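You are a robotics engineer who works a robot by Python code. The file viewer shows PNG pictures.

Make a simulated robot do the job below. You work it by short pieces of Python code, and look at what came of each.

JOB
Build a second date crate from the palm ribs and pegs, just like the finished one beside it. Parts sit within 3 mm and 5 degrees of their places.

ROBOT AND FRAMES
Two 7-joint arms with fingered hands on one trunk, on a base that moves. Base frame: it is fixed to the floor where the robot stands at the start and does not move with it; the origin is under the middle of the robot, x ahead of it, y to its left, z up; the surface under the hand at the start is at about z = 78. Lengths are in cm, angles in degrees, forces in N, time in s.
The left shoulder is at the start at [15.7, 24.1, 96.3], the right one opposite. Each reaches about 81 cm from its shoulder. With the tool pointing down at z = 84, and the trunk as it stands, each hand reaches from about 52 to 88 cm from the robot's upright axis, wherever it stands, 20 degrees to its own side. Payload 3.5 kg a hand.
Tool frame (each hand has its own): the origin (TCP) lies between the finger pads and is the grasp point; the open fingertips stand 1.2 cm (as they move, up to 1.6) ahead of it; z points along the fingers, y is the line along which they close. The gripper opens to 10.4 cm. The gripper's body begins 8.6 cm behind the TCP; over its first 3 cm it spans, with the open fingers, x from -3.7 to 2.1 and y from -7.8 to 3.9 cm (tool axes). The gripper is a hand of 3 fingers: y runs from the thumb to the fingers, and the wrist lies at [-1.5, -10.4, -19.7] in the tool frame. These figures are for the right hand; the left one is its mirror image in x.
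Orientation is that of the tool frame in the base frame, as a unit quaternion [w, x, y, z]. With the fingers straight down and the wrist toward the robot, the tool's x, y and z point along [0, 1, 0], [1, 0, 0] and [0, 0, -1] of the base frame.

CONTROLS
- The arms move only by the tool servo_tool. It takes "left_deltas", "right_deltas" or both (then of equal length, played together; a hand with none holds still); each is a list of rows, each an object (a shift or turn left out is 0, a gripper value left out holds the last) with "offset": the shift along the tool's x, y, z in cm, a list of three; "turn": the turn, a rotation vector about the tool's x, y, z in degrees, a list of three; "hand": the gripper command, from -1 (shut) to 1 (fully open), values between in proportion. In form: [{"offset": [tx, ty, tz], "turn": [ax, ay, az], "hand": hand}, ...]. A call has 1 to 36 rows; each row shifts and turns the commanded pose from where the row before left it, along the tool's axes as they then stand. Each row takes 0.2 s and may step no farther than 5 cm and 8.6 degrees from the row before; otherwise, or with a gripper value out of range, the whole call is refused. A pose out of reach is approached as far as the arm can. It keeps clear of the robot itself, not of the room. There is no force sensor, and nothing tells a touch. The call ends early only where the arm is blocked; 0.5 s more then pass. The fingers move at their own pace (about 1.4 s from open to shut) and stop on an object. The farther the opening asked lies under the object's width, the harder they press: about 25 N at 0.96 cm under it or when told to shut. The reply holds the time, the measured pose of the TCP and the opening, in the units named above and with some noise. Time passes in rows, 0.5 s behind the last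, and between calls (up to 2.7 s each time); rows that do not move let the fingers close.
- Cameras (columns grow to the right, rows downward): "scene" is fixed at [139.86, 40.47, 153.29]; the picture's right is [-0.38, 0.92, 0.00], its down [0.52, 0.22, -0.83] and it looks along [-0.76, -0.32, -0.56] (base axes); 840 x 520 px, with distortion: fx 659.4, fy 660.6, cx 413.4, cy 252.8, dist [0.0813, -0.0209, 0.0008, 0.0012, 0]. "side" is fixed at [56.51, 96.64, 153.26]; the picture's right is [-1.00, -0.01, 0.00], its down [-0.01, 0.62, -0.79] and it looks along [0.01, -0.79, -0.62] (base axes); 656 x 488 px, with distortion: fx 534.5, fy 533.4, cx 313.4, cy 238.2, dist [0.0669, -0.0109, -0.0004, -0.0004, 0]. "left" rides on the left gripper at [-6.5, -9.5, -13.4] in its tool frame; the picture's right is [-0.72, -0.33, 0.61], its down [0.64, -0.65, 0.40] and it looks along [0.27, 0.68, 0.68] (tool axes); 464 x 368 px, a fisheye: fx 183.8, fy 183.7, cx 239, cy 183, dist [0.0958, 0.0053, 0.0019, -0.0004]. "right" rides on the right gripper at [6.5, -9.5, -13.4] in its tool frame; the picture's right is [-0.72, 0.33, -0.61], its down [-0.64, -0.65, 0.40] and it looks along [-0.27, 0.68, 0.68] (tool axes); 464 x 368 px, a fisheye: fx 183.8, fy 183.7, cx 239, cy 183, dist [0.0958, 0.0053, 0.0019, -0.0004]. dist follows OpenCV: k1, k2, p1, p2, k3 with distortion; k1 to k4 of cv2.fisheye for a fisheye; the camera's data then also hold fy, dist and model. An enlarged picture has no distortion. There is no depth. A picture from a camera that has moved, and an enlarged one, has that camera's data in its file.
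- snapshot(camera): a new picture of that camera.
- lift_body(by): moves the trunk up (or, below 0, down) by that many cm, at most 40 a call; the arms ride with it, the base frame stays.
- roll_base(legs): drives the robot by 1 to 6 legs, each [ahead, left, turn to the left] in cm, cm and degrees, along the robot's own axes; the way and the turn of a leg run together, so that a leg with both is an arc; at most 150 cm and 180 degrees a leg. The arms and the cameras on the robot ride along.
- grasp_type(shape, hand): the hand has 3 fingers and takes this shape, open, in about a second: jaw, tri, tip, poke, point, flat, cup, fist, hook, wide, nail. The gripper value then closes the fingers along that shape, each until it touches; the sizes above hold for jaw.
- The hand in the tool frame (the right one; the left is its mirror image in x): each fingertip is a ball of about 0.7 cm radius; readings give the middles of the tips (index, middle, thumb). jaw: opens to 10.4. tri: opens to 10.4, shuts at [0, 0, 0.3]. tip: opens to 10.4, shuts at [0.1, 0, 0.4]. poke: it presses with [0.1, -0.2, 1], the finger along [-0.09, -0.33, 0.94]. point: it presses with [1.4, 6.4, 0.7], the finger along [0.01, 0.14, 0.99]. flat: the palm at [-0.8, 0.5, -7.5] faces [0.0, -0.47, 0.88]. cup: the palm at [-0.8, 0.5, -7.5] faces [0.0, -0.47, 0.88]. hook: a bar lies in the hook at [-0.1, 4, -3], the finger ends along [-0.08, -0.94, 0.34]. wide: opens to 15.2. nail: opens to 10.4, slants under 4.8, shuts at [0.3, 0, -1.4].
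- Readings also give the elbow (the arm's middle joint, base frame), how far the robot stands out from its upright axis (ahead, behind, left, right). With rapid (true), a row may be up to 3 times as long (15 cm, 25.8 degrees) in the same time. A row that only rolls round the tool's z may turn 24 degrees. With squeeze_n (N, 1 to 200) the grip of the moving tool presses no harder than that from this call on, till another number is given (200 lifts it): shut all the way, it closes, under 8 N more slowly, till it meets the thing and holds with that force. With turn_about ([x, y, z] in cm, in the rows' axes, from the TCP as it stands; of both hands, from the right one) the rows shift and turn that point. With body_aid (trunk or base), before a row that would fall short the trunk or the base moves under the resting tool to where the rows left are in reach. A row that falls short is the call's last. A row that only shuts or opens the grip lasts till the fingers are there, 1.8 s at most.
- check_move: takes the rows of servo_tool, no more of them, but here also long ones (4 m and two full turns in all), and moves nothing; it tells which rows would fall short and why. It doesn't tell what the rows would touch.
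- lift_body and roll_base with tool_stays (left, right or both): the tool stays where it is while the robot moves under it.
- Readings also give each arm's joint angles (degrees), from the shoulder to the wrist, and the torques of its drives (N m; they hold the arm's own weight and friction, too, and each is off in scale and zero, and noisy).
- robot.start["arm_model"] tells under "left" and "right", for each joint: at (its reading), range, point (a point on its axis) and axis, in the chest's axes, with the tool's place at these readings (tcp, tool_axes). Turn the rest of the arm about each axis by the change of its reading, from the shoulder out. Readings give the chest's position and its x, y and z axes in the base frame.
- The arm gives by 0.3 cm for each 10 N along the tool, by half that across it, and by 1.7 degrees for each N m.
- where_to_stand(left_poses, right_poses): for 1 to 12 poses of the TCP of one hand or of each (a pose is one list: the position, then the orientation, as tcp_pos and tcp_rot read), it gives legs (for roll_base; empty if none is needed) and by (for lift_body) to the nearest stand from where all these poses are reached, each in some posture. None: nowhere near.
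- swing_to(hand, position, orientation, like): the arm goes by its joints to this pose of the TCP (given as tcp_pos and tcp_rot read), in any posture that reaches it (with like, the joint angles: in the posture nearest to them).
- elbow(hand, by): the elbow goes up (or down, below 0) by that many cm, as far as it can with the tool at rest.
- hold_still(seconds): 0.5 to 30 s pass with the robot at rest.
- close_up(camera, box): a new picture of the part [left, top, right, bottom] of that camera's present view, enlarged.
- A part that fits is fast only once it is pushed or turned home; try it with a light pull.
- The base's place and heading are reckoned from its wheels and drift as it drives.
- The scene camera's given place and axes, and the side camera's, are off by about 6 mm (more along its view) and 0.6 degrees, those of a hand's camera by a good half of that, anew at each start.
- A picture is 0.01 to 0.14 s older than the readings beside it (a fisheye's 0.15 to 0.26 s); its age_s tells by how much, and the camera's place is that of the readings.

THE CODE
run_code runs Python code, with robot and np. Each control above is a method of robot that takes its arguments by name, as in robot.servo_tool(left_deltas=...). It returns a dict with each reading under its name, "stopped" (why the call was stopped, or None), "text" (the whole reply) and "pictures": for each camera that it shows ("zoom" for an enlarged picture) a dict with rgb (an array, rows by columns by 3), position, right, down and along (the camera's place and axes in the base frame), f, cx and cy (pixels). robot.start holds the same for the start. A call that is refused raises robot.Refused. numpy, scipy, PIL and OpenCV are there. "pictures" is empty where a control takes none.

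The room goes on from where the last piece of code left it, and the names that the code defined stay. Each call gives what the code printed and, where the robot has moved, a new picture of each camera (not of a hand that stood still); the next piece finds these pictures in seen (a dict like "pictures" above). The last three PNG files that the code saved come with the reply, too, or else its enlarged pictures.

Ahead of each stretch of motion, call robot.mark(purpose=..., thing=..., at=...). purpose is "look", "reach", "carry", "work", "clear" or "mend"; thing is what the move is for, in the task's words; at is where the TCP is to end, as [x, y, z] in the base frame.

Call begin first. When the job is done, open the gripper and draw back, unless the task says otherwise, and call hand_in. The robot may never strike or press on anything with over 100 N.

Request:
begin()

```text
The code runs in /workdir/runs/start0.
time_s: 0.0
left_tcp_pos: [51.92, 9.98, 119.53]
left_tcp_rot: [0.0, 0.708, 0.707, 0.0]
left_finger_gap: 10.35
left_shape: jaw
left_fingertips: [[-0.61, 5.8, 0.28], [1.07, 5.96, 0.37], [-0.03, -5.91, 0.21]]
left_joint angles: [161.4, 16.1, -70.6, 66.7, 91.8, -115.2, 53.0]
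left_joint torques: [10.12, 0.41, 3.13, -1.54, -0.39, 0.43, 0.05]
left_elbow: [34.51, 29.71, 119.39]
right_tcp_pos: [41.08, -32.87, 109.09]
right_tcp_rot: [0.0, 0.707, 0.707, 0.0]
right_finger_gap: 10.36
right_shape: jaw
right_fingertips: [[0.59, 5.84, 0.23], [-1.09, 5.87, 0.36], [0.04, -5.85, 0.18]]
right_joint angles: [164.7, 68.4, -74.0, 112.1, 107.7, -115.2, 48.5]
right_joint torques: [3.29, -7.78, 2.1, -3.22, -0.25, 0.7, 0.08]
right_elbow: [23.17, -51.1, 107.26]
trunk travel left (down, up): [-6.5, 68.9]
robot x, y, heading: [0.3, 0.11, -0.0]
stands out: [59.5, 24.0, 37.3, 58.0]
chest position: [13.93, -0.06, 97.02]
chest axes: [[0.9226, 0.0, -0.3858], [0.0, 1.0, 0.0], [0.3858, 0.0, 0.9226]]
at 0 s; pictures: scene, right, left, side
```

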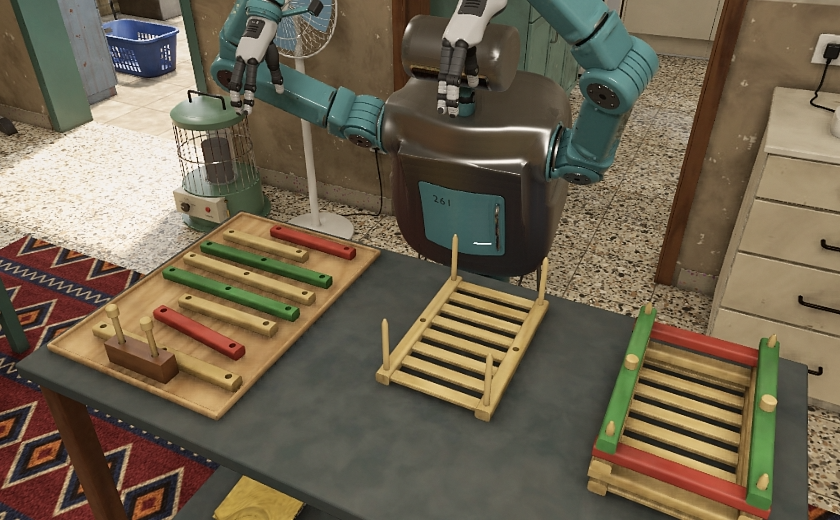

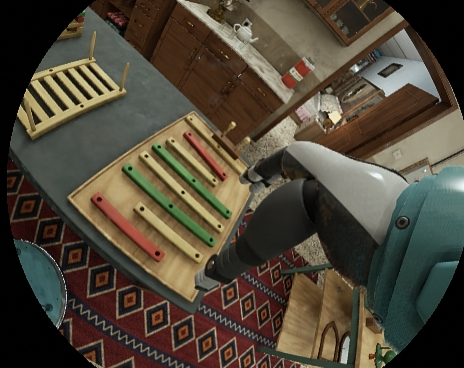

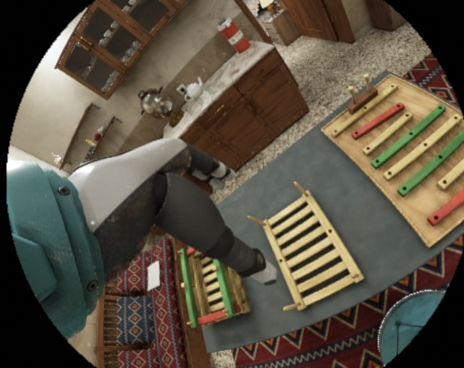

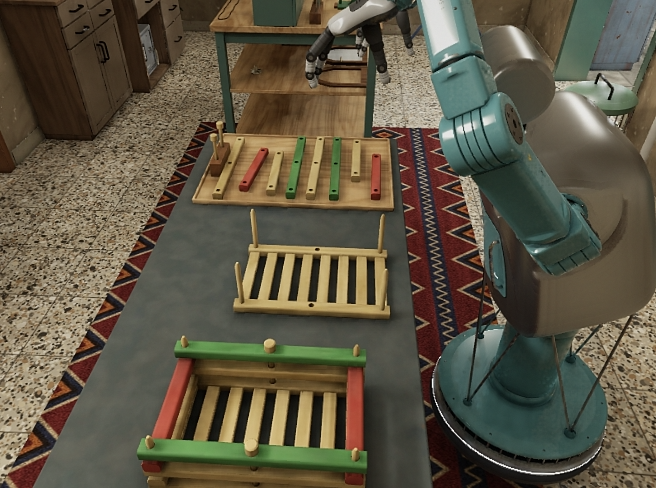

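```python
from PIL import Image
import os
print(os.getcwd())
print(robot.start.keys())
for k,v in robot.start['pictures'].items():
    print(k,{a:(b if a!='rgb' else b.shape) for a,b in v.items()})
print(robot.start['arm_model'])
Z={}
Z['s_model']=robot.close_up(camera='scene',box=[560,290,840,520])['pictures']['zoom']
Z['d_model']=robot.close_up(camera='side',box=[120,320,390,488])['pictures']['zoom']
Z['s_tray']=robot.close_up(camera='scene',box=[40,200,390,430])['pictures']['zoom']
for k,v in Z.items():
    print(k,{a:(b if a!='rgb' else b.shape) for a,b in v.items()})
```

```text
/workdir/runs/start0
dict_keys(['stopped', 'text', 'time_s', 'left_tcp_pos', 'left_tcp_rot', 'left_finger_gap', 'left_shape', 'left_fingertips', 'left_joint angles', 'left_joint torques', 'left_elbow', 'right_tcp_pos', 'right_tcp_rot', 'right_finger_gap', 'right_shape', 'right_fingertips', 'right_joint angles', 'right_joint torques', 'right_elbow', 'trunk travel left (down, up)', 'robot x, y, heading', 'stands out', 'chest position', 'chest axes', 'pictures', 'arm_model'])
scene {'position': array([139.86,  40.47, 153.29]), 'right': array([-0.382 ,  0.9242,  0.    ]), 'down': array([ 0.5212,  0.2154, -0.8258]), 'along': array([-0.7632, -0.3155, -0.5639]), 'f': 659.4, 'cx': 413.4, 'cy': 252.8, 'fy': 660.6, 'dist': array([ 0.0813, -0.0209,  0.0008,  0.0012,  0.    ]), 'model': 'radial', 'age_s': 0.026, 'rgb': (520, 840, 3)}
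right {'position': array([ 31.68, -26.4 , 122.57]), 'right': array([ 0.3265, -0.7184,  0.6142]), 'down': array([-0.6508, -0.6421, -0.4052]), 'along': array([ 0.6854, -0.2674, -0.6772]), 'f': 183.8, 'cx': 239.0, 'cy': 183.0, 'fy': 183.7, 'dist': array([ 0.0958,  0.0053,  0.0019, -0.0004]), 'model': 'fisheye', 'age_s': 0.19, 'rgb': (368, 464, 3)}
left {'position': array([ 42.26,   3.5 , 133.08]), 'right': array([-0.3255, -0.7203, -0.6125]), 'down': array([-0.6526,  0.64  , -0.4057]), 'along': array([ 0.6842,  0.2676, -0.6783]), 'f': 183.8, 'cx': 239.0, 'cy': 183.0, 'fy': 183.7, 'dist': array([ 0.0958,  0.0053,  0.0019, -0.0004]), 'model': 'fisheye', 'age_s': 0.184, 'rgb': (368, 464, 3)}
side {'position': array([ 56.51,  96.64, 153.26]), 'right': array([-0.9999, -0.0145,  0.    ]), 'down': array([-0.0089,  0.6154, -0.7881]), 'along': array([ 0.0114, -0.7881, -0.6155]), 'f': 534.5, 'cx': 313.4, 'cy': 238.2, 'fy': 533.4, 'dist': array([ 0.0669, -0.0109, -0.0004, -0.0004,  0.    ]), 'model': 'radial', 'age_s': 0.025, 'rgb': (488, 656, 3)}
{'left': {'at': [161.37, 16.11, -70.56, 66.74, 91.84, -115.17, 52.99], 'range': [[-66.0, 170.0], [-23.0, 147.0], [-147.0, 147.0], [2.0, 144.0], [-164.0, 164.0], [-115.0, 115.0], [-172.0, 172.0]], 'point': [[2.0, 17.35, 0.0], [2.0, 24.05, 0.0], [4.78, 26.56, 8.24], [10.59, 29.82, 28.47], [10.85, 25.14, 36.58], [9.11, 11.46, 49.55], [13.86, 11.46, 46.77]], 'axis': [[0.0, -1.0, 0.0], [-0.9476, 0.0, 0.3195], [-0.3069, -0.2775, -0.9104], [0.9231, -0.3197, -0.2138], [0.0917, 0.7228, -0.685], [-0.4029, -0.6021, -0.6893], [-0.8632, -0.0004, 0.5049]], 'slides': [False, False, False, False, False, False, False], 'tcp': [26.35, 9.95, 35.37], 'tool_axes': [[-0.0005, 1.0, 0.0], [0.9227, 0.0005, 0.3855], [0.3855, 0.0002, -0.9227]]}, 'right': {'at': [164.73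, 68.41, -74.02, 112.13, 107.75, -115.16, 48.46], 'range': [[-66.0, 170.0], [-23.0, 147.0], [-147.0, 147.0], [2.0, 144.0], [-164.0, 164.0], [-115.0, 115.0], [-172.0, 172.0]], 'point': [[2.0, -17.35, 0.0], [2.0, -24.05, 0.0], [2.88, -32.47, 3.21], [4.84, -51.08, 13.39], [4.49, -47.13, 21.87], [3.27, -34.3, 35.73], [8.02, -34.3, 32.96]], 'axis': [[0.0, -1.0, 0.0], [0.9647, 0.0, -0.2634], [0.0969, -0.9298, 0.3549], [-0.9948, -0.1013, 0.0062], [-0.0645, 0.678, 0.7323], [0.3779, -0.6625, 0.6467], [0.8634, -0.0001, -0.5046]], 'slides': [False, False, False, False, False, False, False], 'tcp': [20.51, -32.79, 21.56], 'tool_axes': [[-0.0003, 1.0, -0.0007], [0.9226, 0.0006, 0.3858], [0.3858, -0.0005, -0.9226]]}}
s_model {'position': array([139.86,  40.47, 153.29]), 'right': array([-0.382 ,  0.9242,  0.    ]), 'down': array([ 0.5212,  0.2154, -0.8258]), 'along': array([-0.7632, -0.3155, -0.5639]), 'f': 1513.6, 'cx': -145.1, 'cy': -82.4, 'age_s': 0.026, 'rgb': (519, 840, 3)}
d_model {'position': array([ 56.51,  96.64, 153.26]), 'right': array([-0.9999, -0.0145,  0.    ]), 'down': array([-0.0089,  0.6154, -0.7881]), 'along': array([ 0.0114, -0.7881, -0.6155]), 'f': 1309.3, 'cx': 468.8, 'cy': -122.9, 'age_s': 0.025, 'rgb': (489, 656, 3)}
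s_tray {'position': array([139.86,  40.47, 153.29]), 'right': array([-0.382 ,  0.9242,  0.    ]), 'down': array([ 0.5212,  0.2154, -0.8258]), 'along': array([-0.7632, -0.3155, -0.5639]), 'f': 1499.5, 'cx': 862.2, 'cy': 119.6, 'age_s': 0.026, 'rgb': (519, 840, 3)}
at 0 s; pictures: 002_zoom.png, 003_zoom.png, 004_zoom.png
```

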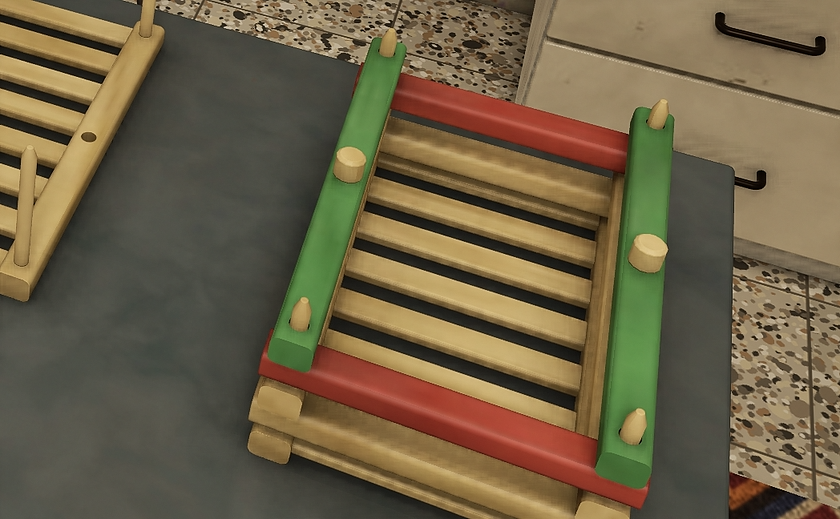

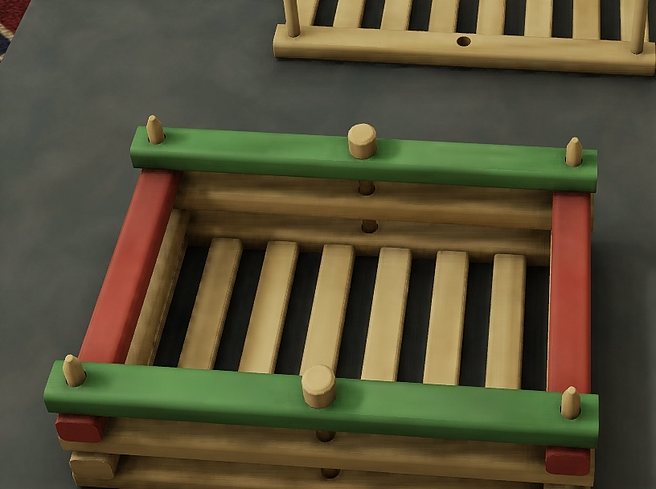

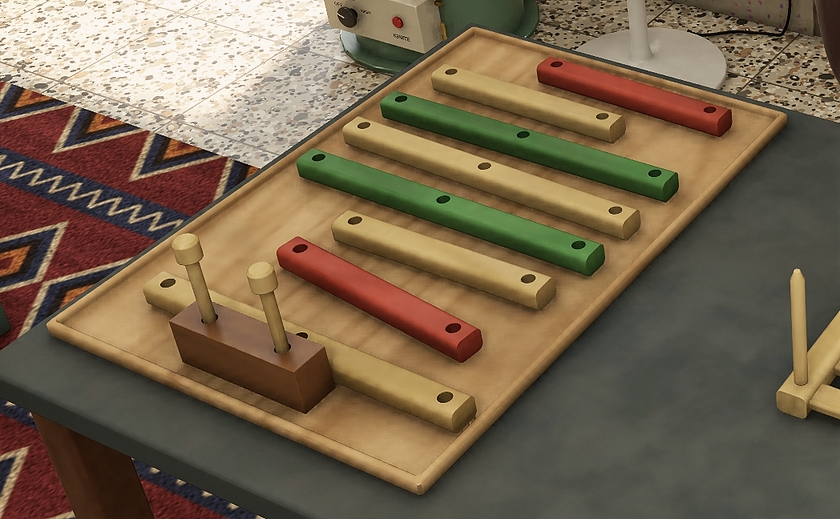

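```python
def cu(name,cam,box):
    p=robot.close_up(camera=cam,box=box)['pictures']['zoom']; Z[name]=p
    print(name,p['f'],p['cx'],p['cy'],p['rgb'].shape); return p
cu('s_mc','scene',[565,410,705,520])
cu('d_mc1','side',[120,400,240,488])
cu('d_mc2','side',[280,400,400,488])
```

```text
s_mc 3161.1 -621.8 -736.9 (519, 840, 3)
d_mc1 2960.8 1056.3 -881.8 (489, 656, 3)
d_mc2 2942.4 182.6 -878.7 (489, 656, 3)
at 0 s; pictures: 005_zoom.png, 006_zoom.png, 007_zoom.png
```

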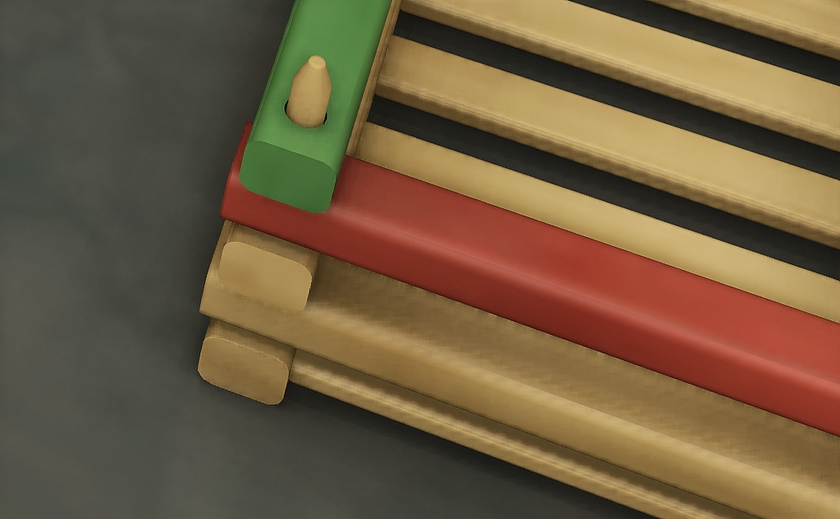

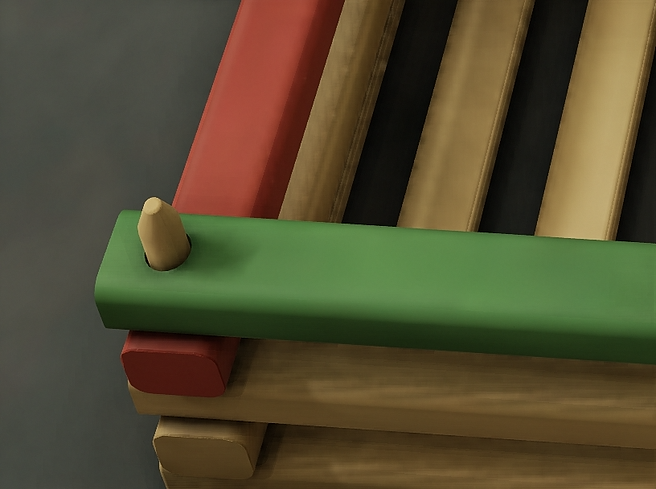

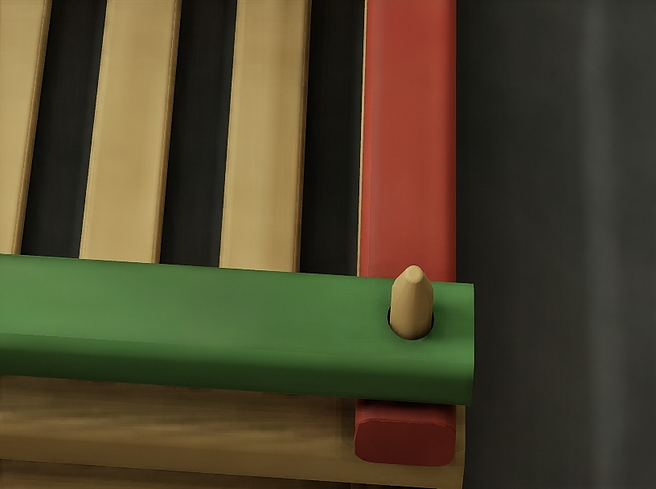

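```python
cu('s_base','scene',[340,225,590,430])
cu('d_base','side',[220,195,405,330])
cu('d_tray','side',[185,110,405,220])
```

```text
s_base 1683.6 289.7 70.8 (519, 840, 3)
d_base 1899.2 331.1 158.0 (489, 656, 3)
d_tray 1599.0 382.4 462.8 (489, 656, 3)
at 0 s; pictures: 008_zoom.png, 009_zoom.png, 010_zoom.png
```

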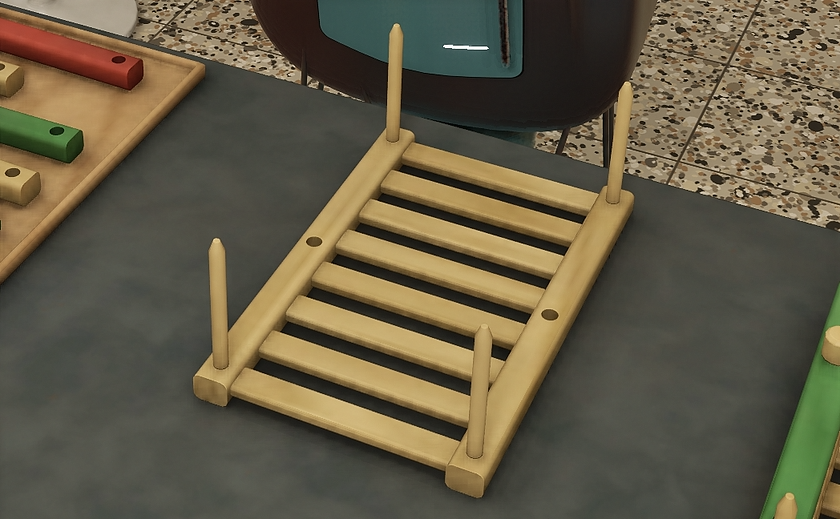

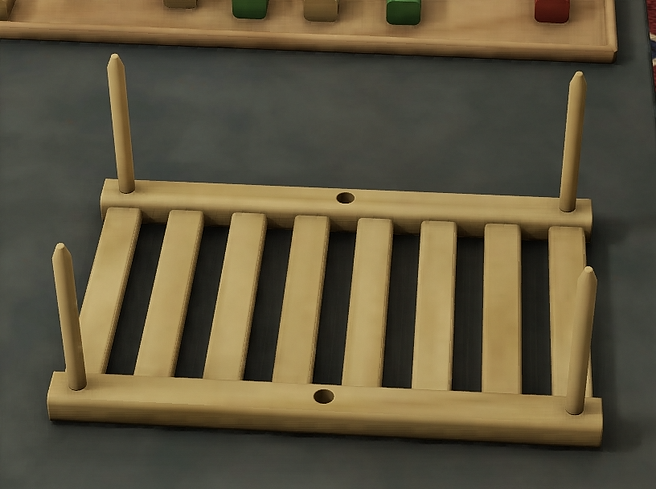

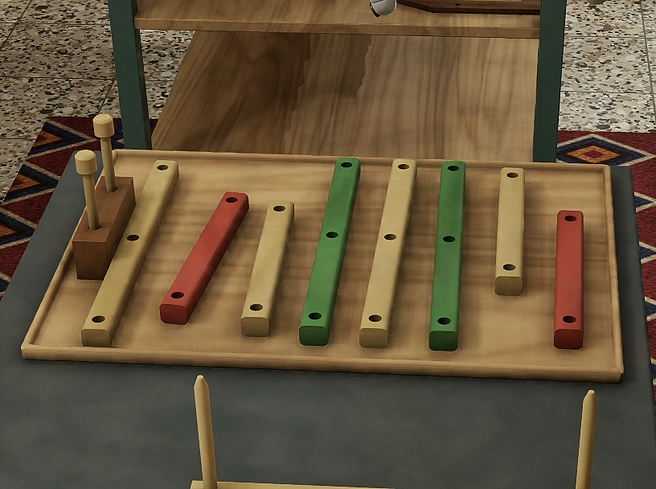

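```python
import cv2
from scipy.spatial.transform import Rotation as Rot
np.set_printoptions(precision=3,suppress=True,linewidth=160)
def camR(p): return np.array([p['right'],p['down'],p['along']],float)
def ray(p,u,v):
    fy=p.get('fy',p['f']); K=np.array([[p['f'],0,p['cx']],[0,fy,p['cy']],[0,0,1.]])
    m=p.get('model')
    pt=np.array([[[u,v]]],float)
    if m=='radial': x,y=cv2.undistortPoints(pt,K,np.array(p['dist'],float))[0,0]
    elif m=='fisheye': x,y=cv2.fisheye.undistortPoints(pt,K,np.array(p['dist'],float))[0,0]
    else: x,y=(u-p['cx'])/p['f'],(v-p['cy'])/fy
    d=camR(p).T@np.array([x,y,1.]); return np.array(p['position'],float),d/np.linalg.norm(d)
def proj(p,X):
    X=np.atleast_2d(np.array(X,float)); c=(X-p['position'])@camR(p).T
    fy=p.get('fy',p['f']); m=p.get('model'); K=np.array([[p['f'],0,p['cx']],[0,fy,p['cy']],[0,0,1.]])
    if m=='radial': return cv2.projectPoints(c,np.zeros(3),np.zeros(3),K,np.array(p['dist'],float))[0][:,0]
    if m=='fisheye':
        r=np.hypot(c[:,0],c[:,1]); th=np.arctan2(r,c[:,2]); k=p['dist']
        td=th*(1+k[0]*th**2+k[1]*th**4+k[2]*th**6+k[3]*th**8)
        return np.c_[p['f']*td*c[:,0]/r+p['cx'],fy*td*c[:,1]/r+p['cy']]
    return np.c_[p['f']*c[:,0]/c[:,2]+p['cx'],fy*c[:,1]/c[:,2]+p['cy']]
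def tri(*rs):
    A=np.zeros((3,3));b=np.zeros(3)
    for o,d in rs:
        M=np.eye(3)-np.outer(d,d);A+=M;b+=M@o
    X=np.linalg.solve(A,b)
    return X,[round(float(np.linalg.norm((np.eye(3)-np.outer(d,d))@(X-o))),3) for o,d in rs]
def onz(r,z): o,d=r; return o+d*(z-o[2])/d[2]
sb,db,st,dt=Z['s_base'],Z['d_base'],Z['s_tray'],Z['d_tray']
F={'tip_nr':((396,25),(579,73)),'tip_nl':((628,83),(589,268)),'tip_fr':((217,240),(114,56)),'tip_fl':((485,326),(60,245)),
'hole_r':((314,241.5),(345,198)),'hole_l':((549.5,314.5),(323.5,396.5)),
'foot_nr':((393,137),(567,207)),'foot_nl':((612,199),(574.5,409)),'foot_fr':((221,364),(126,188)),'foot_fl':((475,453),(77,385))}
for k,(a,b) in F.items(): print(k,*tri(ray(sb,*a),ray(db,*b)))
T={'red1_a':((556,64),(570,218)),'red1_b':((710,110),(569,319)),
'ps1_a':((451,72),(512,175)),'ps1_b':((602,116),(509,267)),
'g1_a':((401,99),(453,168)),'g1_m':((523,134.5),(449,239)),'g1_b':((655,173),(444,321)),
'pl1_a':((363,125),(403,166)),'pl1_m':((484,166),(390,237)),'pl1_b':((616,210),(375,318)),
'g2_a':((318,157),(347,164)),'g2_m':((443,199),(332,235)),'g2_b':((578,244.5),(315,316)),
'ps2_a':((355,220),(280,208)),'ps2_b':((528,279),(256,307)),
'red2_a':((300,248),(233,200)),'red2_b':((452,328),(177,295)),
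'pl2_a':((167,283),(163,167)),'pl2_m':((301,336),(133,237.5)),'pl2_b':((445,397.5),(98,319)),
'peg1':((186,241),(103,118)),'peg2':((261,270),(85,155))}
for k,(a,b) in T.items(): print(k,*tri(ray(st,*a),ray(dt,*b)))
sm,dm=Z['s_model'],Z['d_model']
M={'tip_nr':((391,30),(575,139)),'tip_nl':((663,101),(571,388)),'tip_fr':((304,299),(152,117)),'tip_fl':((640,410),(69,357)),'peg_r':((350,157),(362,132)),'peg_l':((649,246),(318,379))}
for k,(a,b) in M.items(): print('M',k,*tri(ray(sm,*a),ray(dm,*b)))
```

```text
tip_nr [44.03   8.628 89.617] [1.033, 1.033]
tip_nl [45.029 25.429 89.648] [0.993, 0.993]
tip_fr [70.69   6.937 89.674] [0.757, 0.757]
tip_fl [71.739 23.656 89.636] [0.74, 0.74]
hole_r [57.352  7.765 79.675] [0.953, 0.953]
hole_l [58.373 24.514 79.631] [0.891, 0.891]
foot_nr [44.002  8.708 79.775] [1.054, 1.054]
foot_nl [44.979 25.387 79.633] [0.986, 0.986]
foot_fr [70.723  6.905 79.748] [0.839, 0.839]
foot_fl [71.738 23.684 79.63 ] [0.782, 0.782]
red1_a [ 41.742 -31.115  80.384] [1.256, 1.256]
red1_b [ 43.125 -14.454  80.331] [1.202, 1.202]
ps1_a [ 46.592 -39.283  80.38 ] [1.259, 1.259]
ps1_b [ 47.659 -22.711  80.347] [1.159, 1.159]
g1_a [ 52.144 -40.671  80.402] [1.212, 1.212]
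g1_m [ 52.759 -27.507  80.343] [1.128, 1.128]
g1_b [ 53.417 -14.236  80.333] [1.068, 1.068]
pl1_a [ 56.906 -41.085  80.432] [1.148, 1.148]
pl1_m [ 58.007 -27.897  80.345] [1.069, 1.069]
pl1_b [ 59.118 -14.616  80.376] [1.027, 1.027]
g2_a [ 62.279 -41.531  80.415] [1.11, 1.11]
g2_m [ 63.191 -28.28   80.354] [1.007, 1.007]
g2_b [ 64.091 -15.09   80.313] [0.945, 0.945]
ps2_a [ 68.166 -33.094  80.373] [1.015, 1.015]
ps2_b [ 69.105 -16.396  80.326] [0.942, 0.942]
red2_a [ 72.636 -34.813  80.284] [0.962, 0.962]
red2_b [ 75.94  -18.387  80.307] [0.846, 0.846]
pl2_a [ 79.907 -41.149  80.366] [0.925, 0.925]
pl2_m [ 80.935 -27.751  80.459] [0.827, 0.827]
pl2_b [ 82.072 -14.616  80.332] [0.796, 0.796]
peg1 [ 83.432 -33.062  89.444] [0.844, 0.844]
peg2 [ 83.93  -26.215  89.39 ] [0.79, 0.79]
M tip_nr [51.07  42.763 89.544] [0.874, 0.874]
M tip_nl [52.122 59.574 89.55 ] [0.833, 0.833]
M tip_fr [77.804 41.094 89.626] [0.625, 0.625]
M tip_fl [78.826 57.944 89.628] [0.592, 0.592]
M peg_r [64.461 41.864 89.06 ] [0.797, 0.797]
M peg_l [65.484 58.735 88.911] [0.71, 0.71]
at 0 s; pictures: none, as the robot has not moved
```

```python
cu('l_base','left',[240,170,375,320])
cu('r_tray','right',[80,105,260,275])
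cu('r_base','right',[10,20,140,145])
for k in ['l_base','r_tray','r_base']: print({a:b for a,b in Z[k].items() if a!='rgb'})
```

```text
l_base 423.4 17.5 34.4 (464, 464, 3)
r_tray 368.3 418.9 211.2 (464, 464, 3)
r_base 241.6 518.1 518.1 (464, 464, 3)
{'position': array([ 42.26,   3.5 , 133.08]), 'right': array([-0.326, -0.72 , -0.613]), 'down': array([-0.653,  0.64 , -0.406]), 'along': array([ 0.684,  0.268, -0.678]), 'f': 423.4, 'cx': 17.5, 'cy': 34.4, 'age_s': 0.184}
{'position': array([ 31.68, -26.4 , 122.57]), 'right': array([ 0.327, -0.718,  0.614]), 'down': array([-0.651, -0.642, -0.405]), 'along': array([ 0.685, -0.267, -0.677]), 'f': 368.3, 'cx': 418.9, 'cy': 211.2, 'age_s': 0.19}
{'position': array([ 31.68, -26.4 , 122.57]), 'right': array([ 0.327, -0.718,  0.614]), 'down': array([-0.651, -0.642, -0.405]), 'along': array([ 0.685, -0.267, -0.677]), 'f': 241.6, 'cx': 518.1, 'cy': 518.1, 'age_s': 0.19}
at 0 s; pictures: 011_zoom.png, 012_zoom.png, 013_zoom.png
```

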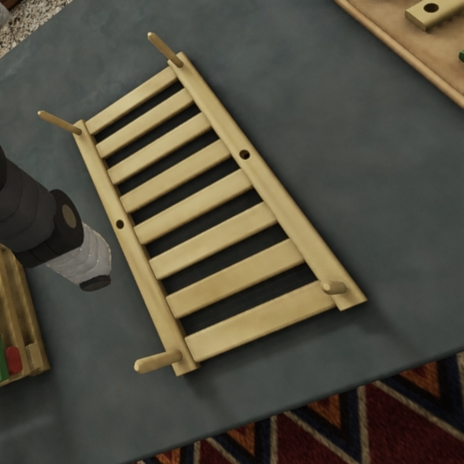

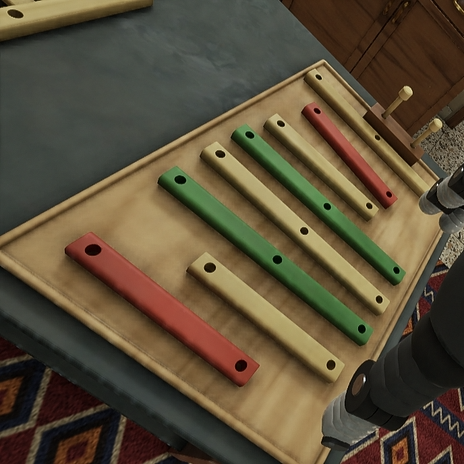

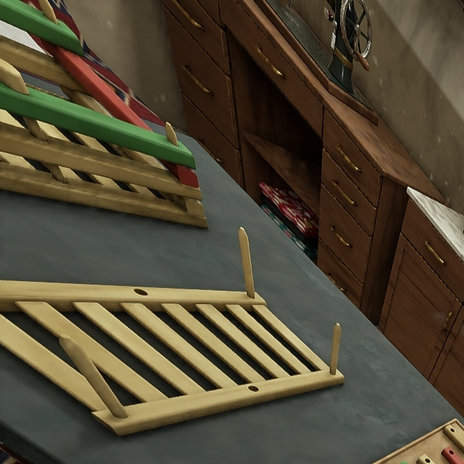

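```python
from scipy import ndimage as ndi
from scipy.optimize import least_squares
VIEW={k:robot.start['pictures'][k] for k in ['scene','side','left','right']}
def look(cam,X=None,uv=None,zoom=6.0,view=None):
    p=view if view is not None else VIEW[cam]
    H,W=p['rgb'].shape[:2]
    if uv is None: uv=proj(p,X)[0]
    w=W/zoom; h=H/zoom
    if cam in('left','right'): w=h=W/zoom
    l=float(np.clip(uv[0]-w/2,0,W-w)); t=float(np.clip(uv[1]-h/2,0,H-h))
    q=robot.close_up(camera=cam,box=[round(l),round(t),round(l+w),round(t+h)])['pictures']['zoom']
    q['cam']=cam
    return q
def gray(p): 
    return np.log(p['rgb'].astype(float).max(2)+8)
def circ(X,r,n=48):
    a=np.linspace(0,2*np.pi,n,endpoint=False); return np.array(X)+r*np.c_[np.cos(a),np.sin(a),0*a]
def find_hole(p,X,r=0.6,search=1.6,uv0=None):
    # returns centre pixel of the hole's rim, size factor, rms
    g=ndi.gaussian_filter(p['rgb'].astype(float).max(2),0.8)
    c0=proj(p,X)[0]; E=proj(p,circ(X,r))-c0
    if uv0 is not None: c0=np.array(uv0,float)
    rad=np.linalg.norm(E,axis=1).max()
    lg=np.log(g+8)
    S=int(search*rad/r)+1
    us,vs=np.meshgrid(np.arange(-S,S+1),np.arange(-S,S+1))
    def samp(im,pts): return ndi.map_coordinates(im,[pts[...,1],pts[...,0]],order=1,mode='nearest')
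    C=c0+np.stack([us,vs],-1)[:,:,None,:]
    d=samp(lg,C+E[::2]*1.3)-samp(lg,C+E[::2]*0.7)
    sc=np.percentile(d,25,axis=-1)
    i=np.unravel_index(sc.argmax(),sc.shape); c=c0+[us[i],vs[i]]; s=1.0
    for it in range(3):
        ts=np.linspace(0.6,1.4,81)*s
        P=c+E[:,None,:]*ts[None,:,None]
        v=samp(g,P); dv=ndi.gaussian_filter1d(v,3,axis=1,order=1)
        k=dv.argmax(1); pts=P[np.arange(len(E)),k]
        A=np.linalg.lstsq(circ([0,0,0],1)[:,:2],E,rcond=None)[0]; Ai=np.linalg.inv(A)
        f=lambda x:(np.linalg.norm((pts-x[:2])@Ai,axis=1)-x[2])*np.linalg.norm(E,axis=1)
        o=least_squares(f,[*c,s],loss='soft_l1',f_scale=0.5); c=o.x[:2]; s=o.x[2]
    return c,s*r,float(np.sqrt(np.mean(o.fun**2))),float(sc.max())
X0={}
for k,(a,b) in F.items(): X0[k]=tri(ray(sb,*a),ray(db,*b))[0]
for k,(a,b) in T.items(): X0[k]=tri(ray(st,*a),ray(dt,*b))[0]
holes=[k for k in X0 if not k.startswith(('tip','foot','peg'))]
OBS=[]
def sheet(tiles,name,ncol=8):
    h,w=tiles[0].shape[:2]; n=len(tiles); nr=(n+ncol-1)//ncol
    S=np.zeros((nr*h,min(n,ncol)*w,3),np.uint8)
    for i,t in enumerate(tiles): S[i//ncol*h:(i//ncol+1)*h,i%ncol*w:(i%ncol+1)*w]=t
    Image.fromarray(S).save(name)
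def tile(p,c,half=40,out=120,pts=None,txt=''):
    s=out/(2*half); Mx=np.array([[s,0,out/2-s*c[0]],[0,s,out/2-s*c[1]]])
    t=cv2.warpAffine(p['rgb'],Mx,(out,out),flags=cv2.INTER_CUBIC)
    if pts is not None:
        for q in np.atleast_2d(pts):
            q=Mx@[q[0],q[1],1]; cv2.circle(t,(int(round(q[0]*16)),int(round(q[1]*16))),10,(0,255,255),-1,cv2.LINE_AA,4)
    cv2.putText(t,txt,(2,11),0,0.38,(255,255,255),1)
    return t
tiles=[]
for cam,ref in (('scene',0),('side',1)):
    for k in holes:
        src=(F[k][ref],(sb,db)[ref]) if k in F else (T[k][ref],(st,dt)[ref])
        o,d=ray(src[1],*src[0]); Xs=o+d*np.dot(X0[k]-o,d)
        p=look(cam,Xs); c,r,rms,sc=find_hole(p,Xs,search=0.4)
        OBS.append(dict(cam=cam,k=k,p={a:b for a,b in p.items() if a!='rgb'},uv=c,r=r,rms=rms))
        print(cam,k,round(r,3),round(rms,2),round(sc,2))
        tiles.append(tile(p,c,pts=np.vstack([c,proj(p,circ(Xs,r,16))-proj(p,Xs)[0]+c]),txt=k))
sheet(tiles,'holes.png',11)
```

```text
scene hole_r 0.542 0.19 0.61
scene hole_l 0.546 0.14 0.63
scene red1_a 0.542 0.19 0.69
scene red1_b 0.542 0.18 0.71
scene ps1_a 0.536 0.24 0.72
scene ps1_b 0.54 0.19 0.7
scene g1_a 0.541 0.17 1.03
scene g1_m 0.541 0.13 0.94
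scene g1_b 0.542 0.16 0.91
scene pl1_a 0.539 0.18 0.75
scene pl1_m 0.539 0.16 0.69
scene pl1_b 0.54 0.17 0.7
scene g2_a 0.539 0.17 1.04
scene g2_m 0.539 0.16 0.94
scene g2_b 0.542 0.18 0.91
scene ps2_a 0.542 0.15 0.8
scene ps2_b 0.54 0.2 0.71
scene red2_a 0.544 0.17 0.88
scene red2_b 0.544 0.17 0.86
scene pl2_a 0.541 0.17 0.79
scene pl2_m 0.473 3.42 0.03
scene pl2_b 0.544 0.13 0.86
side hole_r 0.545 0.12 0.91
side hole_l 0.548 0.11 0.95
side red1_a 0.546 0.17 0.79
side red1_b 0.548 0.15 0.85
side ps1_a 0.54 0.17 0.8
side ps1_b 0.543 0.17 0.84
side g1_a 0.542 0.15 0.99
side g1_m 0.543 0.16 1.05
side g1_b 0.544 0.12 1.01
side pl1_a 0.541 0.16 0.81
side pl1_m 0.54 0.12 0.79
side pl1_b 0.545 0.15 0.95
side g2_a 0.542 0.15 1.03
side g2_m 0.545 0.16 1.07
side g2_b 0.542 0.12 1.11
side ps2_a 0.54 0.15 0.87
side ps2_b 0.543 0.16 0.89
side red2_a 0.541 0.16 0.84
side red2_b 0.543 0.16 1.04
side pl2_a 0.54 0.15 0.82
side pl2_m 0.539 0.14 1.16
side pl2_b 0.543 0.13 1.02
at 0 s; pictures: holes.png
```

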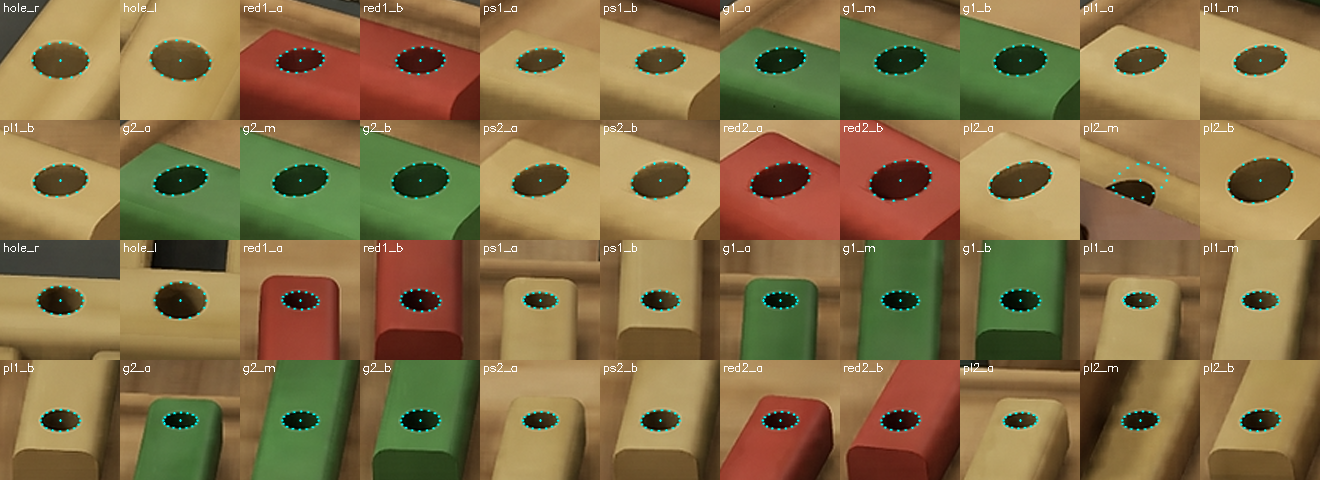

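```python
OBS=[o for o in OBS if o['rms']<1]
tiles=[];HOBS=[]
for cam in ('right','left'):
    for k in holes:
        uv=proj(VIEW[cam],X0[k])[0]
        if not(10<uv[0]<454 and 10<uv[1]<358): continue
        p=look(cam,X0[k]); c,r,rms,sc=find_hole(p,X0[k],r=0.545,search=2.0)
        print(cam,k,round(r,3),round(rms,2),round(sc,2),round(p['f']),c-proj(p,X0[k])[0])
        HOBS.append(dict(cam=cam,k=k,p={a:b for a,b in p.items() if a!='rgb'},uv=c,r=r,rms=rms,sc=sc))
        tiles.append(tile(p,c,half=25,pts=np.vstack([c,proj(p,circ(X0[k],r,16))-proj(p,X0[k])[0]+c]),txt=k))
sheet(tiles,'holes.png',11)
```

```text
right hole_r 0.535 0.26 1.08 462 [17.03  13.857]
right hole_l 0.521 0.37 0.83 286 [12.412  8.929]
right red1_a 0.555 0.19 1.38 812 [32.759 40.031]
right red1_b 0.551 0.21 1.41 655 [26.178 28.998]
right ps1_a 0.551 0.21 1.16 911 [36.432 42.093]
right ps1_b 0.549 0.21 1.19 831 [31.165 33.009]
right g1_a 0.544 0.18 1.7 978 [36.594 39.399]
right g1_m 0.544 0.15 1.7 940 [34.483 34.122]
right g1_b 0.541 0.19 1.62 770 [28.51  26.715]
right pl1_a 0.544 0.15 1.33 1022 [35.049 37.186]
right pl1_m 0.541 0.17 1.32 991 [33.481 32.462]
right pl1_b 0.538 0.16 1.37 831 [28.843 26.685]
right g2_a 0.541 0.14 1.71 1045 [34.073 33.063]
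right g2_m 0.539 0.14 1.69 1004 [32.327 29.621]
right g2_b 0.537 0.17 1.56 868 [27.59  23.915]
right ps2_a 0.541 0.15 1.4 1057 [32.955 29.238]
right ps2_b 0.54 0.13 1.33 909 [27.442 24.508]
right red2_a 0.539 0.18 1.38 1065 [31.695 25.348]
right red2_b 0.542 0.18 1.37 954 [25.894 22.323]
right pl2_a 0.435 1.45 0.22 1076 [-10.426  35.482]
right pl2_m 0.534 0.2 0.95 1024 [28.443 26.056]
right pl2_b 0.529 0.2 1.31 909 [24.345 21.127]
left hole_r 0.551 0.14 1.08 832 [ 14.383 -18.14 ]
left hole_l 0.543 0.14 1.23 882 [  6.929 -15.128]
left red1_b 0.539 0.31 0.75 217 [15.603 -7.334]
left ps1_b 0.567 0.26 1.15 463 [ 35.523 -19.586]
left g1_m 0.556 0.26 1.37 447 [ 31.697 -21.583]
left g1_b 0.551 0.2 1.55 579 [ 26.142 -20.145]
left pl1_a 0.529 0.49 0.67 231 [ 21.227 -14.928]
left pl1_m 0.548 0.28 1.17 453 [ 26.299 -21.041]
left pl1_b 0.547 0.22 1.38 651 [ 24.588 -22.564]
left g2_a 0.516 0.36 0.7 239 [ 16.649 -14.481]
left g2_m 0.544 0.23 1.37 491 [ 22.955 -22.055]
left g2_b 0.543 0.16 1.62 682 [ 19.674 -23.04 ]
left ps2_a 0.542 0.22 1.06 480 [ 20.554 -22.597]
left ps2_b 0.544 0.22 1.39 704 [ 19.074 -23.432]
left red2_a 0.533 0.28 0.98 498 [ 17.553 -23.243]
left red2_b 0.538 0.19 1.33 725 [ 15.678 -23.263]
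left pl2_a 0.519 0.29 0.82 482 [ 17.13  -22.543]
left pl2_m 0.537 0.28 0.92 646 [ 17.223 -24.721]
left pl2_b 0.534 0.21 1.37 816 [ 14.078 -24.516]
at 0 s; pictures: holes.png
```

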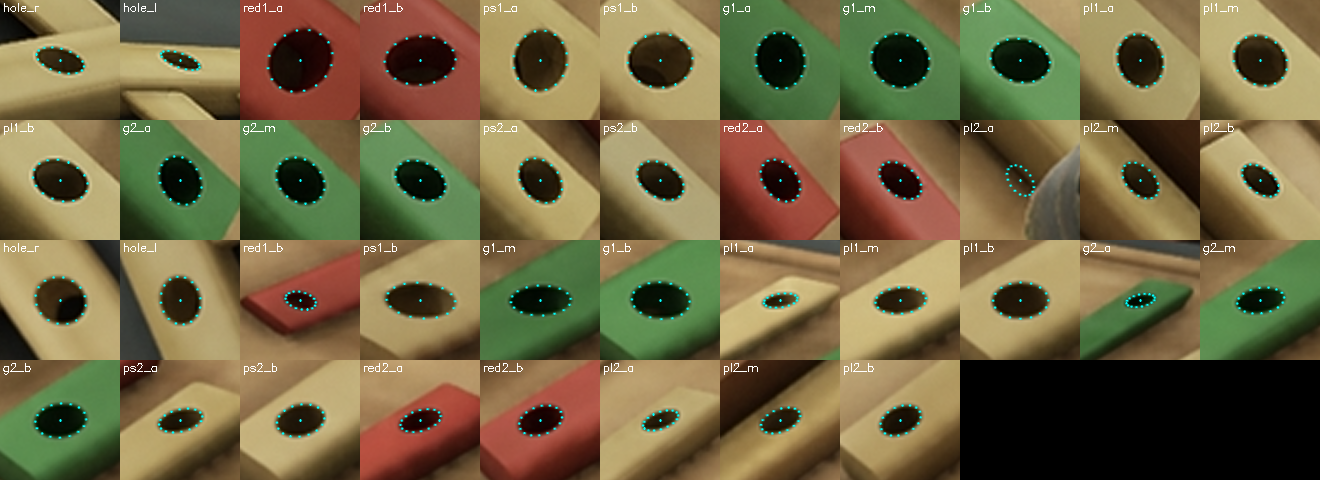

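```python
OBS+= [o for o in HOBS if o['rms']<0.45 and o['sc']>0.6]
CAMS=['scene','side','right','left']
CAL={c:np.zeros(7) for c in CAMS}
def corr(p,cam=None,cal=None):
    cam=cam or p['cam']; x=(cal or CAL)[cam]; R=camR(p)
    u,_,vt=np.linalg.svd(R); R=u@vt
    q=dict(p); q['position']=np.array(p['position'])+R.T@x[:3]
    R2=Rot.from_rotvec(np.radians(x[3:6])).as_matrix()@R
    q['right'],q['down'],q['along']=R2
    q['f']=p['f']*(1+x[6]/100)
    if 'fy' in p: q['fy']=p['fy']*(1+x[6]/100)
    q['cam']=cam
    return q
def BA(OBS,fsig=0.001,verbose=True):
    keys=sorted({o['k'] for o in OBS}); 
    def unpack(x):
        cal={c:x[7*i:7*i+7] for i,c in enumerate(CAMS)}
        P={k:x[28+3*i:31+3*i] for i,k in enumerate(keys)}
        return cal,P
    def f(x):
        cal,P=unpack(x); r=[]
        for o in OBS:
            q=corr(o['p'],o['cam'],cal); r+=list((proj(q,P[o['k']])[0]-o['uv'])/0.5)
        for c in CAMS:
            s=(0.6,0.6) if c in('scene','side') else (0.33,0.33)
            r+=list(cal[c][:3]/s[0]*[1,1,0.7])+list(cal[c][3:6]/s[1])+[cal[c][6]/fsig]
        zs=np.array([P[k][2] for k in keys if k[-2:] in('_a','_b','_m')]); r+=list((zs-zs.mean())/0.01)
        r.append((P['hole_r'][2]-P['hole_l'][2])/0.01)
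        return np.array(r)
    x0=np.r_[np.zeros(28),np.concatenate([X0[k] for k in keys])]
    o=least_squares(f,x0,x_scale='jac'); cal,P=unpack(o.x)
    C=np.linalg.inv(o.jac.T@o.jac); sd=np.sqrt(np.diag(C))
    if verbose:
        for i,c in enumerate(CAMS):
            e=np.array([o.fun[2*j:2*j+2]*0.5 for j,ob in enumerate(OBS) if ob['cam']==c])
            print(c,cal[c],'rms px',np.sqrt((e**2).mean()).round(2),'sd',sd[7*i:7*i+7])
        for i,k in enumerate(keys): print(k,P[k],sd[28+3*i:31+3*i])
    return cal,P
cal,P=BA(OBS)
cal2,P2=BA(OBS,fsig=0.5)
for n in ['red1','red2','ps1','ps2','g1','g2','pl1','pl2']: print(n,np.linalg.norm(P[n+'_a']-P[n+'_b']),np.linalg.norm(P2[n+'_a']-P2[n+'_b']))
print(np.linalg.norm(P['hole_r']-P['hole_l']))
```

```text
scene [-0.579 -0.055 -0.726 -0.843  0.368 -0.04  -0.   ] rms px 0.08 sd [0.339 0.309 0.533 0.035 0.136 0.092 0.001]
side [-0.08  -0.511 -0.098  0.135  0.048 -0.43   0.   ] rms px 0.11 sd [0.335 0.302 0.513 0.045 0.127 0.1   0.001]
right [-0.091 -0.163 -0.007 -0.392  0.209 -0.039 -0.   ] rms px 0.13 sd [0.234 0.267 0.277 0.118 0.085 0.112 0.001]
left [ 0.18   0.273 -0.01   0.164  0.048 -0.095 -0.   ] rms px 0.12 sd [0.228 0.217 0.265 0.114 0.129 0.118 0.001]
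g1_a [ 51.715 -42.602  80.8  ] [0.286 0.31  0.328]
g1_b [ 53.133 -15.7    80.799] [0.255 0.234 0.327]
g1_m [ 52.423 -29.157  80.797] [0.268 0.266 0.327]
g2_a [ 62.03  -43.334  80.799] [0.295 0.314 0.328]
g2_b [ 63.915 -16.451  80.802] [0.266 0.237 0.327]
g2_m [ 62.972 -29.884  80.801] [0.278 0.27  0.327]
hole_l [58.25  23.581 80.216] [0.246 0.243 0.329]
hole_r [57.16   6.651 80.216] [0.245 0.219 0.329]
pl1_a [ 56.523 -42.942  80.801] [0.289 0.312 0.328]
pl1_b [ 58.877 -16.098  80.801] [0.259 0.235 0.327]
pl1_m [ 57.702 -29.518  80.8  ] [0.272 0.268 0.327]
pl2_a [ 79.83  -42.826  80.801] [0.326 0.32  0.328]
pl2_b [ 82.015 -15.973  80.796] [0.304 0.248 0.327]
pl2_m [ 80.918 -29.404  80.8  ] [0.314 0.278 0.328]
ps1_a [ 46.077 -41.214  80.797] [0.284 0.306 0.328]
ps1_b [ 47.261 -24.281  80.799] [0.262 0.253 0.327]
ps2_a [ 68.033 -34.751  80.799] [0.292 0.286 0.327]
ps2_b [ 68.928 -17.805  80.796] [0.275 0.242 0.327]
red1_a [ 41.215 -32.864  80.798] [0.274 0.28  0.328]
red1_b [ 42.696 -15.952  80.799] [0.255 0.236 0.327]
red2_a [ 72.605 -36.385  80.798] [0.302 0.294 0.327]
red2_b [ 75.819 -19.722  80.799] [0.292 0.25  0.327]
scene [-0.541 -0.077 -0.541 -0.832  0.38  -0.059 -0.207] rms px 0.08 sd [0.354 0.316 0.602 0.042 0.144 0.096 0.37 ]
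side [-0.069 -0.408 -0.12   0.1    0.032 -0.432  0.005] rms px 0.11 sd [0.339 0.324 0.577 0.059 0.132 0.101 0.275]
right [-0.04  -0.133  0.015 -0.329  0.243 -0.025 -0.191] rms px 0.12 sd [0.241 0.269 0.286 0.138 0.093 0.114 0.323]
left [ 0.132  0.27   0.021  0.193 -0.033 -0.111 -0.113] rms px 0.12 sd [0.235 0.219 0.278 0.12  0.158 0.121 0.21 ]
g1_a [ 51.653 -42.686  80.754] [0.301 0.326 0.336]
g1_b [ 53.081 -15.734  80.753] [0.266 0.237 0.336]
g1_m [ 52.366 -29.214  80.752] [0.281 0.274 0.336]
g2_a [ 61.977 -43.418  80.753] [0.309 0.329 0.336]
g2_b [ 63.869 -16.488  80.756] [0.278 0.24  0.336]
g2_m [ 62.923 -29.943  80.756] [0.292 0.277 0.336]
hole_l [58.209 23.59  80.169] [0.254 0.251 0.337]
hole_r [57.114  6.644 80.169] [0.254 0.223 0.337]
pl1_a [ 56.465 -43.026  80.756] [0.304 0.327 0.336]
pl1_b [ 58.828 -16.133  80.755] [0.271 0.238 0.336]
pl1_m [ 57.649 -29.576  80.754] [0.285 0.275 0.336]
pl2_a [ 79.789 -42.906  80.755] [0.342 0.333 0.336]
pl2_b [ 81.976 -16.011  80.751] [0.319 0.251 0.336]
pl2_m [ 80.878 -29.461  80.754] [0.33  0.285 0.336]
ps1_a [ 46.009 -41.296  80.752] [0.298 0.321 0.336]
ps1_b [ 47.201 -24.329  80.753] [0.274 0.259 0.336]
ps2_a [ 67.986 -34.817  80.754] [0.306 0.296 0.336]
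ps2_b [ 68.883 -17.844  80.751] [0.288 0.246 0.336]
red1_a [ 41.146 -32.93   80.753] [0.288 0.29  0.336]
red1_b [ 42.636 -15.986  80.754] [0.266 0.239 0.336]
red2_a [ 72.56  -36.454  80.753] [0.317 0.304 0.336]
red2_b [ 75.777 -19.765  80.754] [0.306 0.254 0.336]
red1 16.97749486786157 17.00881636476123
red2 16.9698147717101 16.99611062089048
ps1 16.974389009479275 17.00848630289237
ps2 16.969701017032445 16.99671306945129
g1 26.940027402460966 26.989797112871255
g2 26.949147021502732 26.995853977253827
pl1 26.947868528475972 26.99650507629563
pl2 26.941899850297727 26.983878088910533
16.96513961546708
at 0 s; pictures: none, as the robot has not moved
```

```python
CAL=cal
def qR(q): return Rot.from_quat([q[1],q[2],q[3],q[0]])
def tips_world(r,h): return np.array(r[h+'_tcp_pos'])+qR(r[h+'_tcp_rot']).apply(np.array(r[h+'_fingertips']))
def draw_ball(im,q,X,r=0.7,s=1,col=(0,255,255)):
    uv=proj(q,X)[0]; d=(np.array(X)-q['position'])@q['along']; 
    cv2.circle(im,(int(uv[0]*16*s),int(uv[1]*16*s)),int(q['f']*r/d*16*s),col,1,cv2.LINE_AA,4)
ims=[]
for cam in ('scene','side'):
    row=[]
    for h in ('left','right'):
        tw=tips_world(robot.start,h)
        p=look(cam,tw.mean(0)+[0,0,2]); q=corr(p); im=p['rgb'].copy()
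        for t in tw: draw_ball(im,q,t)
        row.append(im)
    Image.fromarray(np.hstack(row)).save(f'tips_{cam}.png')
```

```text
at 0 s; pictures: tips_scene.png, tips_side.png
```

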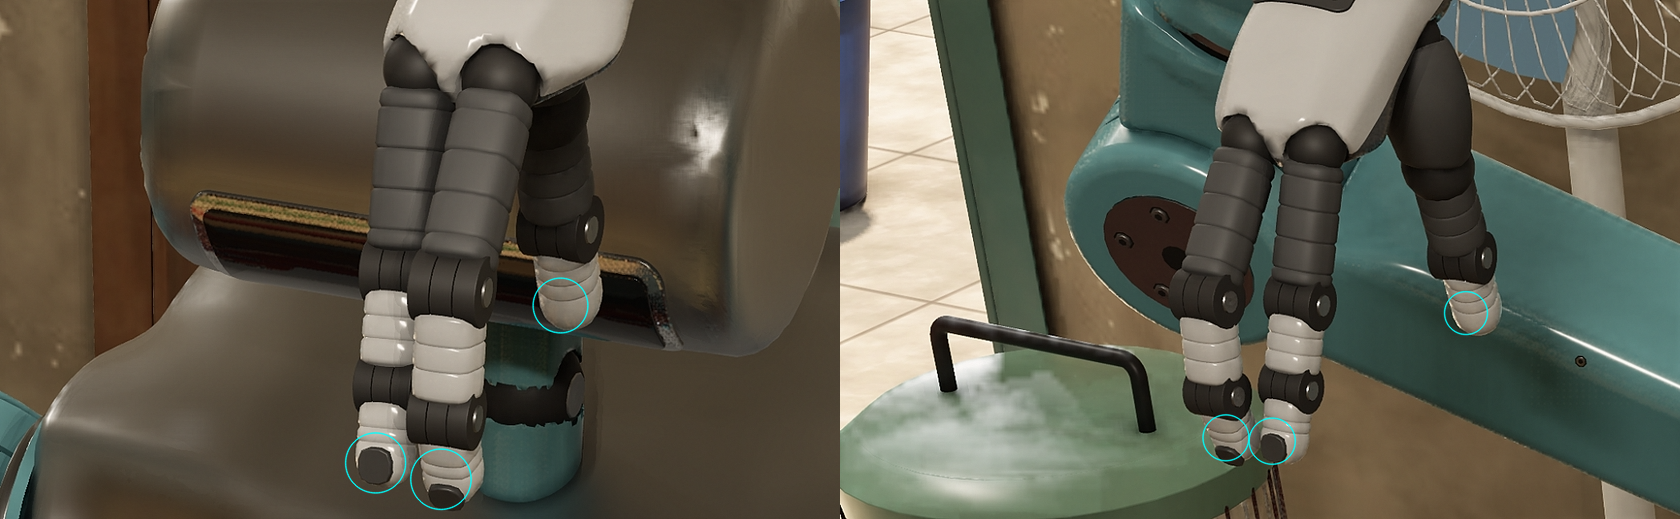

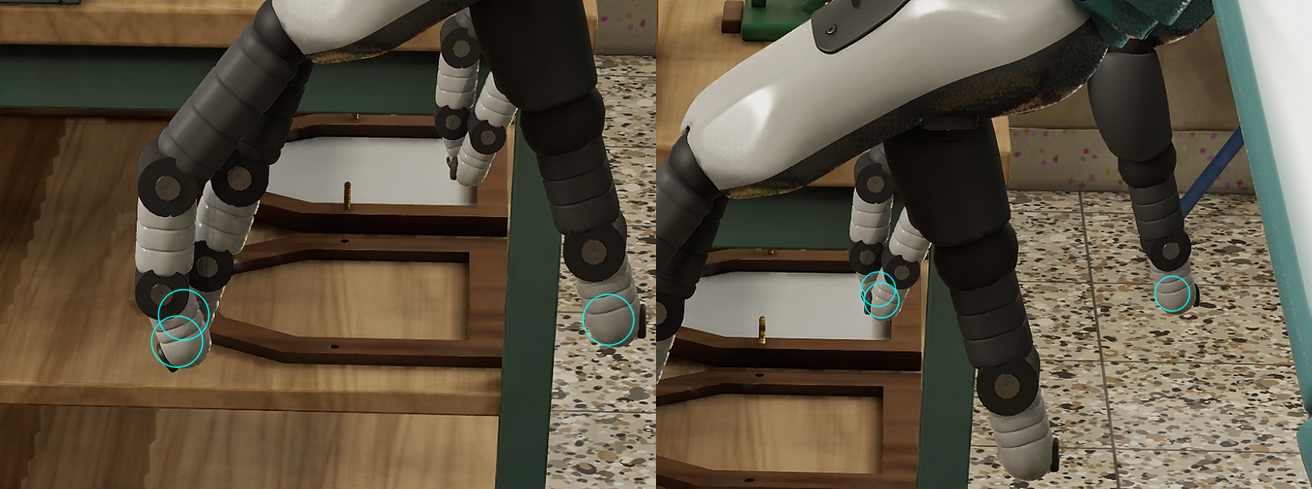

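```python
def cray(p,cam,u,v): return ray(corr(p,cam),u,v)
G={}
for k in ['tip_nr','tip_nl','tip_fr','tip_fl','foot_nr','foot_nl','foot_fr','foot_fl']:
    G[k],e=tri(cray(sb,'scene',*F[k][0]),cray(db,'side',*F[k][1])); print(k,G[k],e)
for k in ['peg1','peg2']:
    G[k],e=tri(cray(st,'scene',*T[k][0]),cray(dt,'side',*T[k][1])); print(k,G[k],e)
for k,(a,b) in M.items(): 
    G['M'+k],e=tri(cray(sm,'scene',*a),cray(dm,'side',*b)); print('M',k,G['M'+k],e)
def lookc(cam,X,zoom=6.0,view=None):
    v=corr(view if view is not None else VIEW[cam],cam)
    return corr(look(cam,uv=proj(v,X)[0],zoom=zoom,view=v),cam)
tiles=[];TP={}
for cam in ('scene','side'):
    for k in ['tip_nr','tip_nl','tip_fr','tip_fl']:
        q=lookc(cam,G[k]-[0,0,4]); TP[cam,k]=q
        c=proj(q,G[k]-[0,0,0.7])[0]
        tiles.append(tile(q,c,half=50,out=300,pts=proj(q,G[k]),txt=k))
sheet(tiles,'tips.png',4)
a=lookc('scene',[84,-31,84]); b=lookc('side',[82,-31,84]); 
Z['s_peg']=a; Z['d_peg']=b
Image.fromarray(a['rgb']).save('pa.png'); Image.fromarray(b['rgb']).save('pb.png')
```

```text
tip_nr [43.705  7.474 90.159] [0.001, 0.001]
tip_nl [44.781 24.474 90.222] [0.027, 0.027]
tip_fr [70.592  5.846 90.206] [0.022, 0.022]
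tip_fl [71.682 22.746 90.199] [0.019, 0.019]
foot_nr [43.696  7.568 80.299] [0.037, 0.037]
foot_nl [44.75  24.432 80.206] [0.047, 0.047]
foot_fr [70.628  5.825 80.273] [0.005, 0.005]
foot_fl [71.683 22.772 80.2  ] [0.013, 0.013]
peg1 [ 83.372 -34.764  89.864] [0.04, 0.04]
peg2 [ 83.885 -27.777  89.83 ] [0.018, 0.018]
M tip_nr [50.93  41.976 90.158] [0.012, 0.012]
M tip_nl [52.045 58.891 90.216] [0.017, 0.017]
M tip_fr [77.81  40.328 90.22 ] [0.008, 0.008]
M tip_fl [78.852 57.26  90.255] [0.019, 0.019]
M peg_r [64.395 41.088 89.663] [0.049, 0.049]
M peg_l [65.457 58.052 89.559] [0.005, 0.005]
at 0 s; pictures: tips.png, pa.png, pb.png
```

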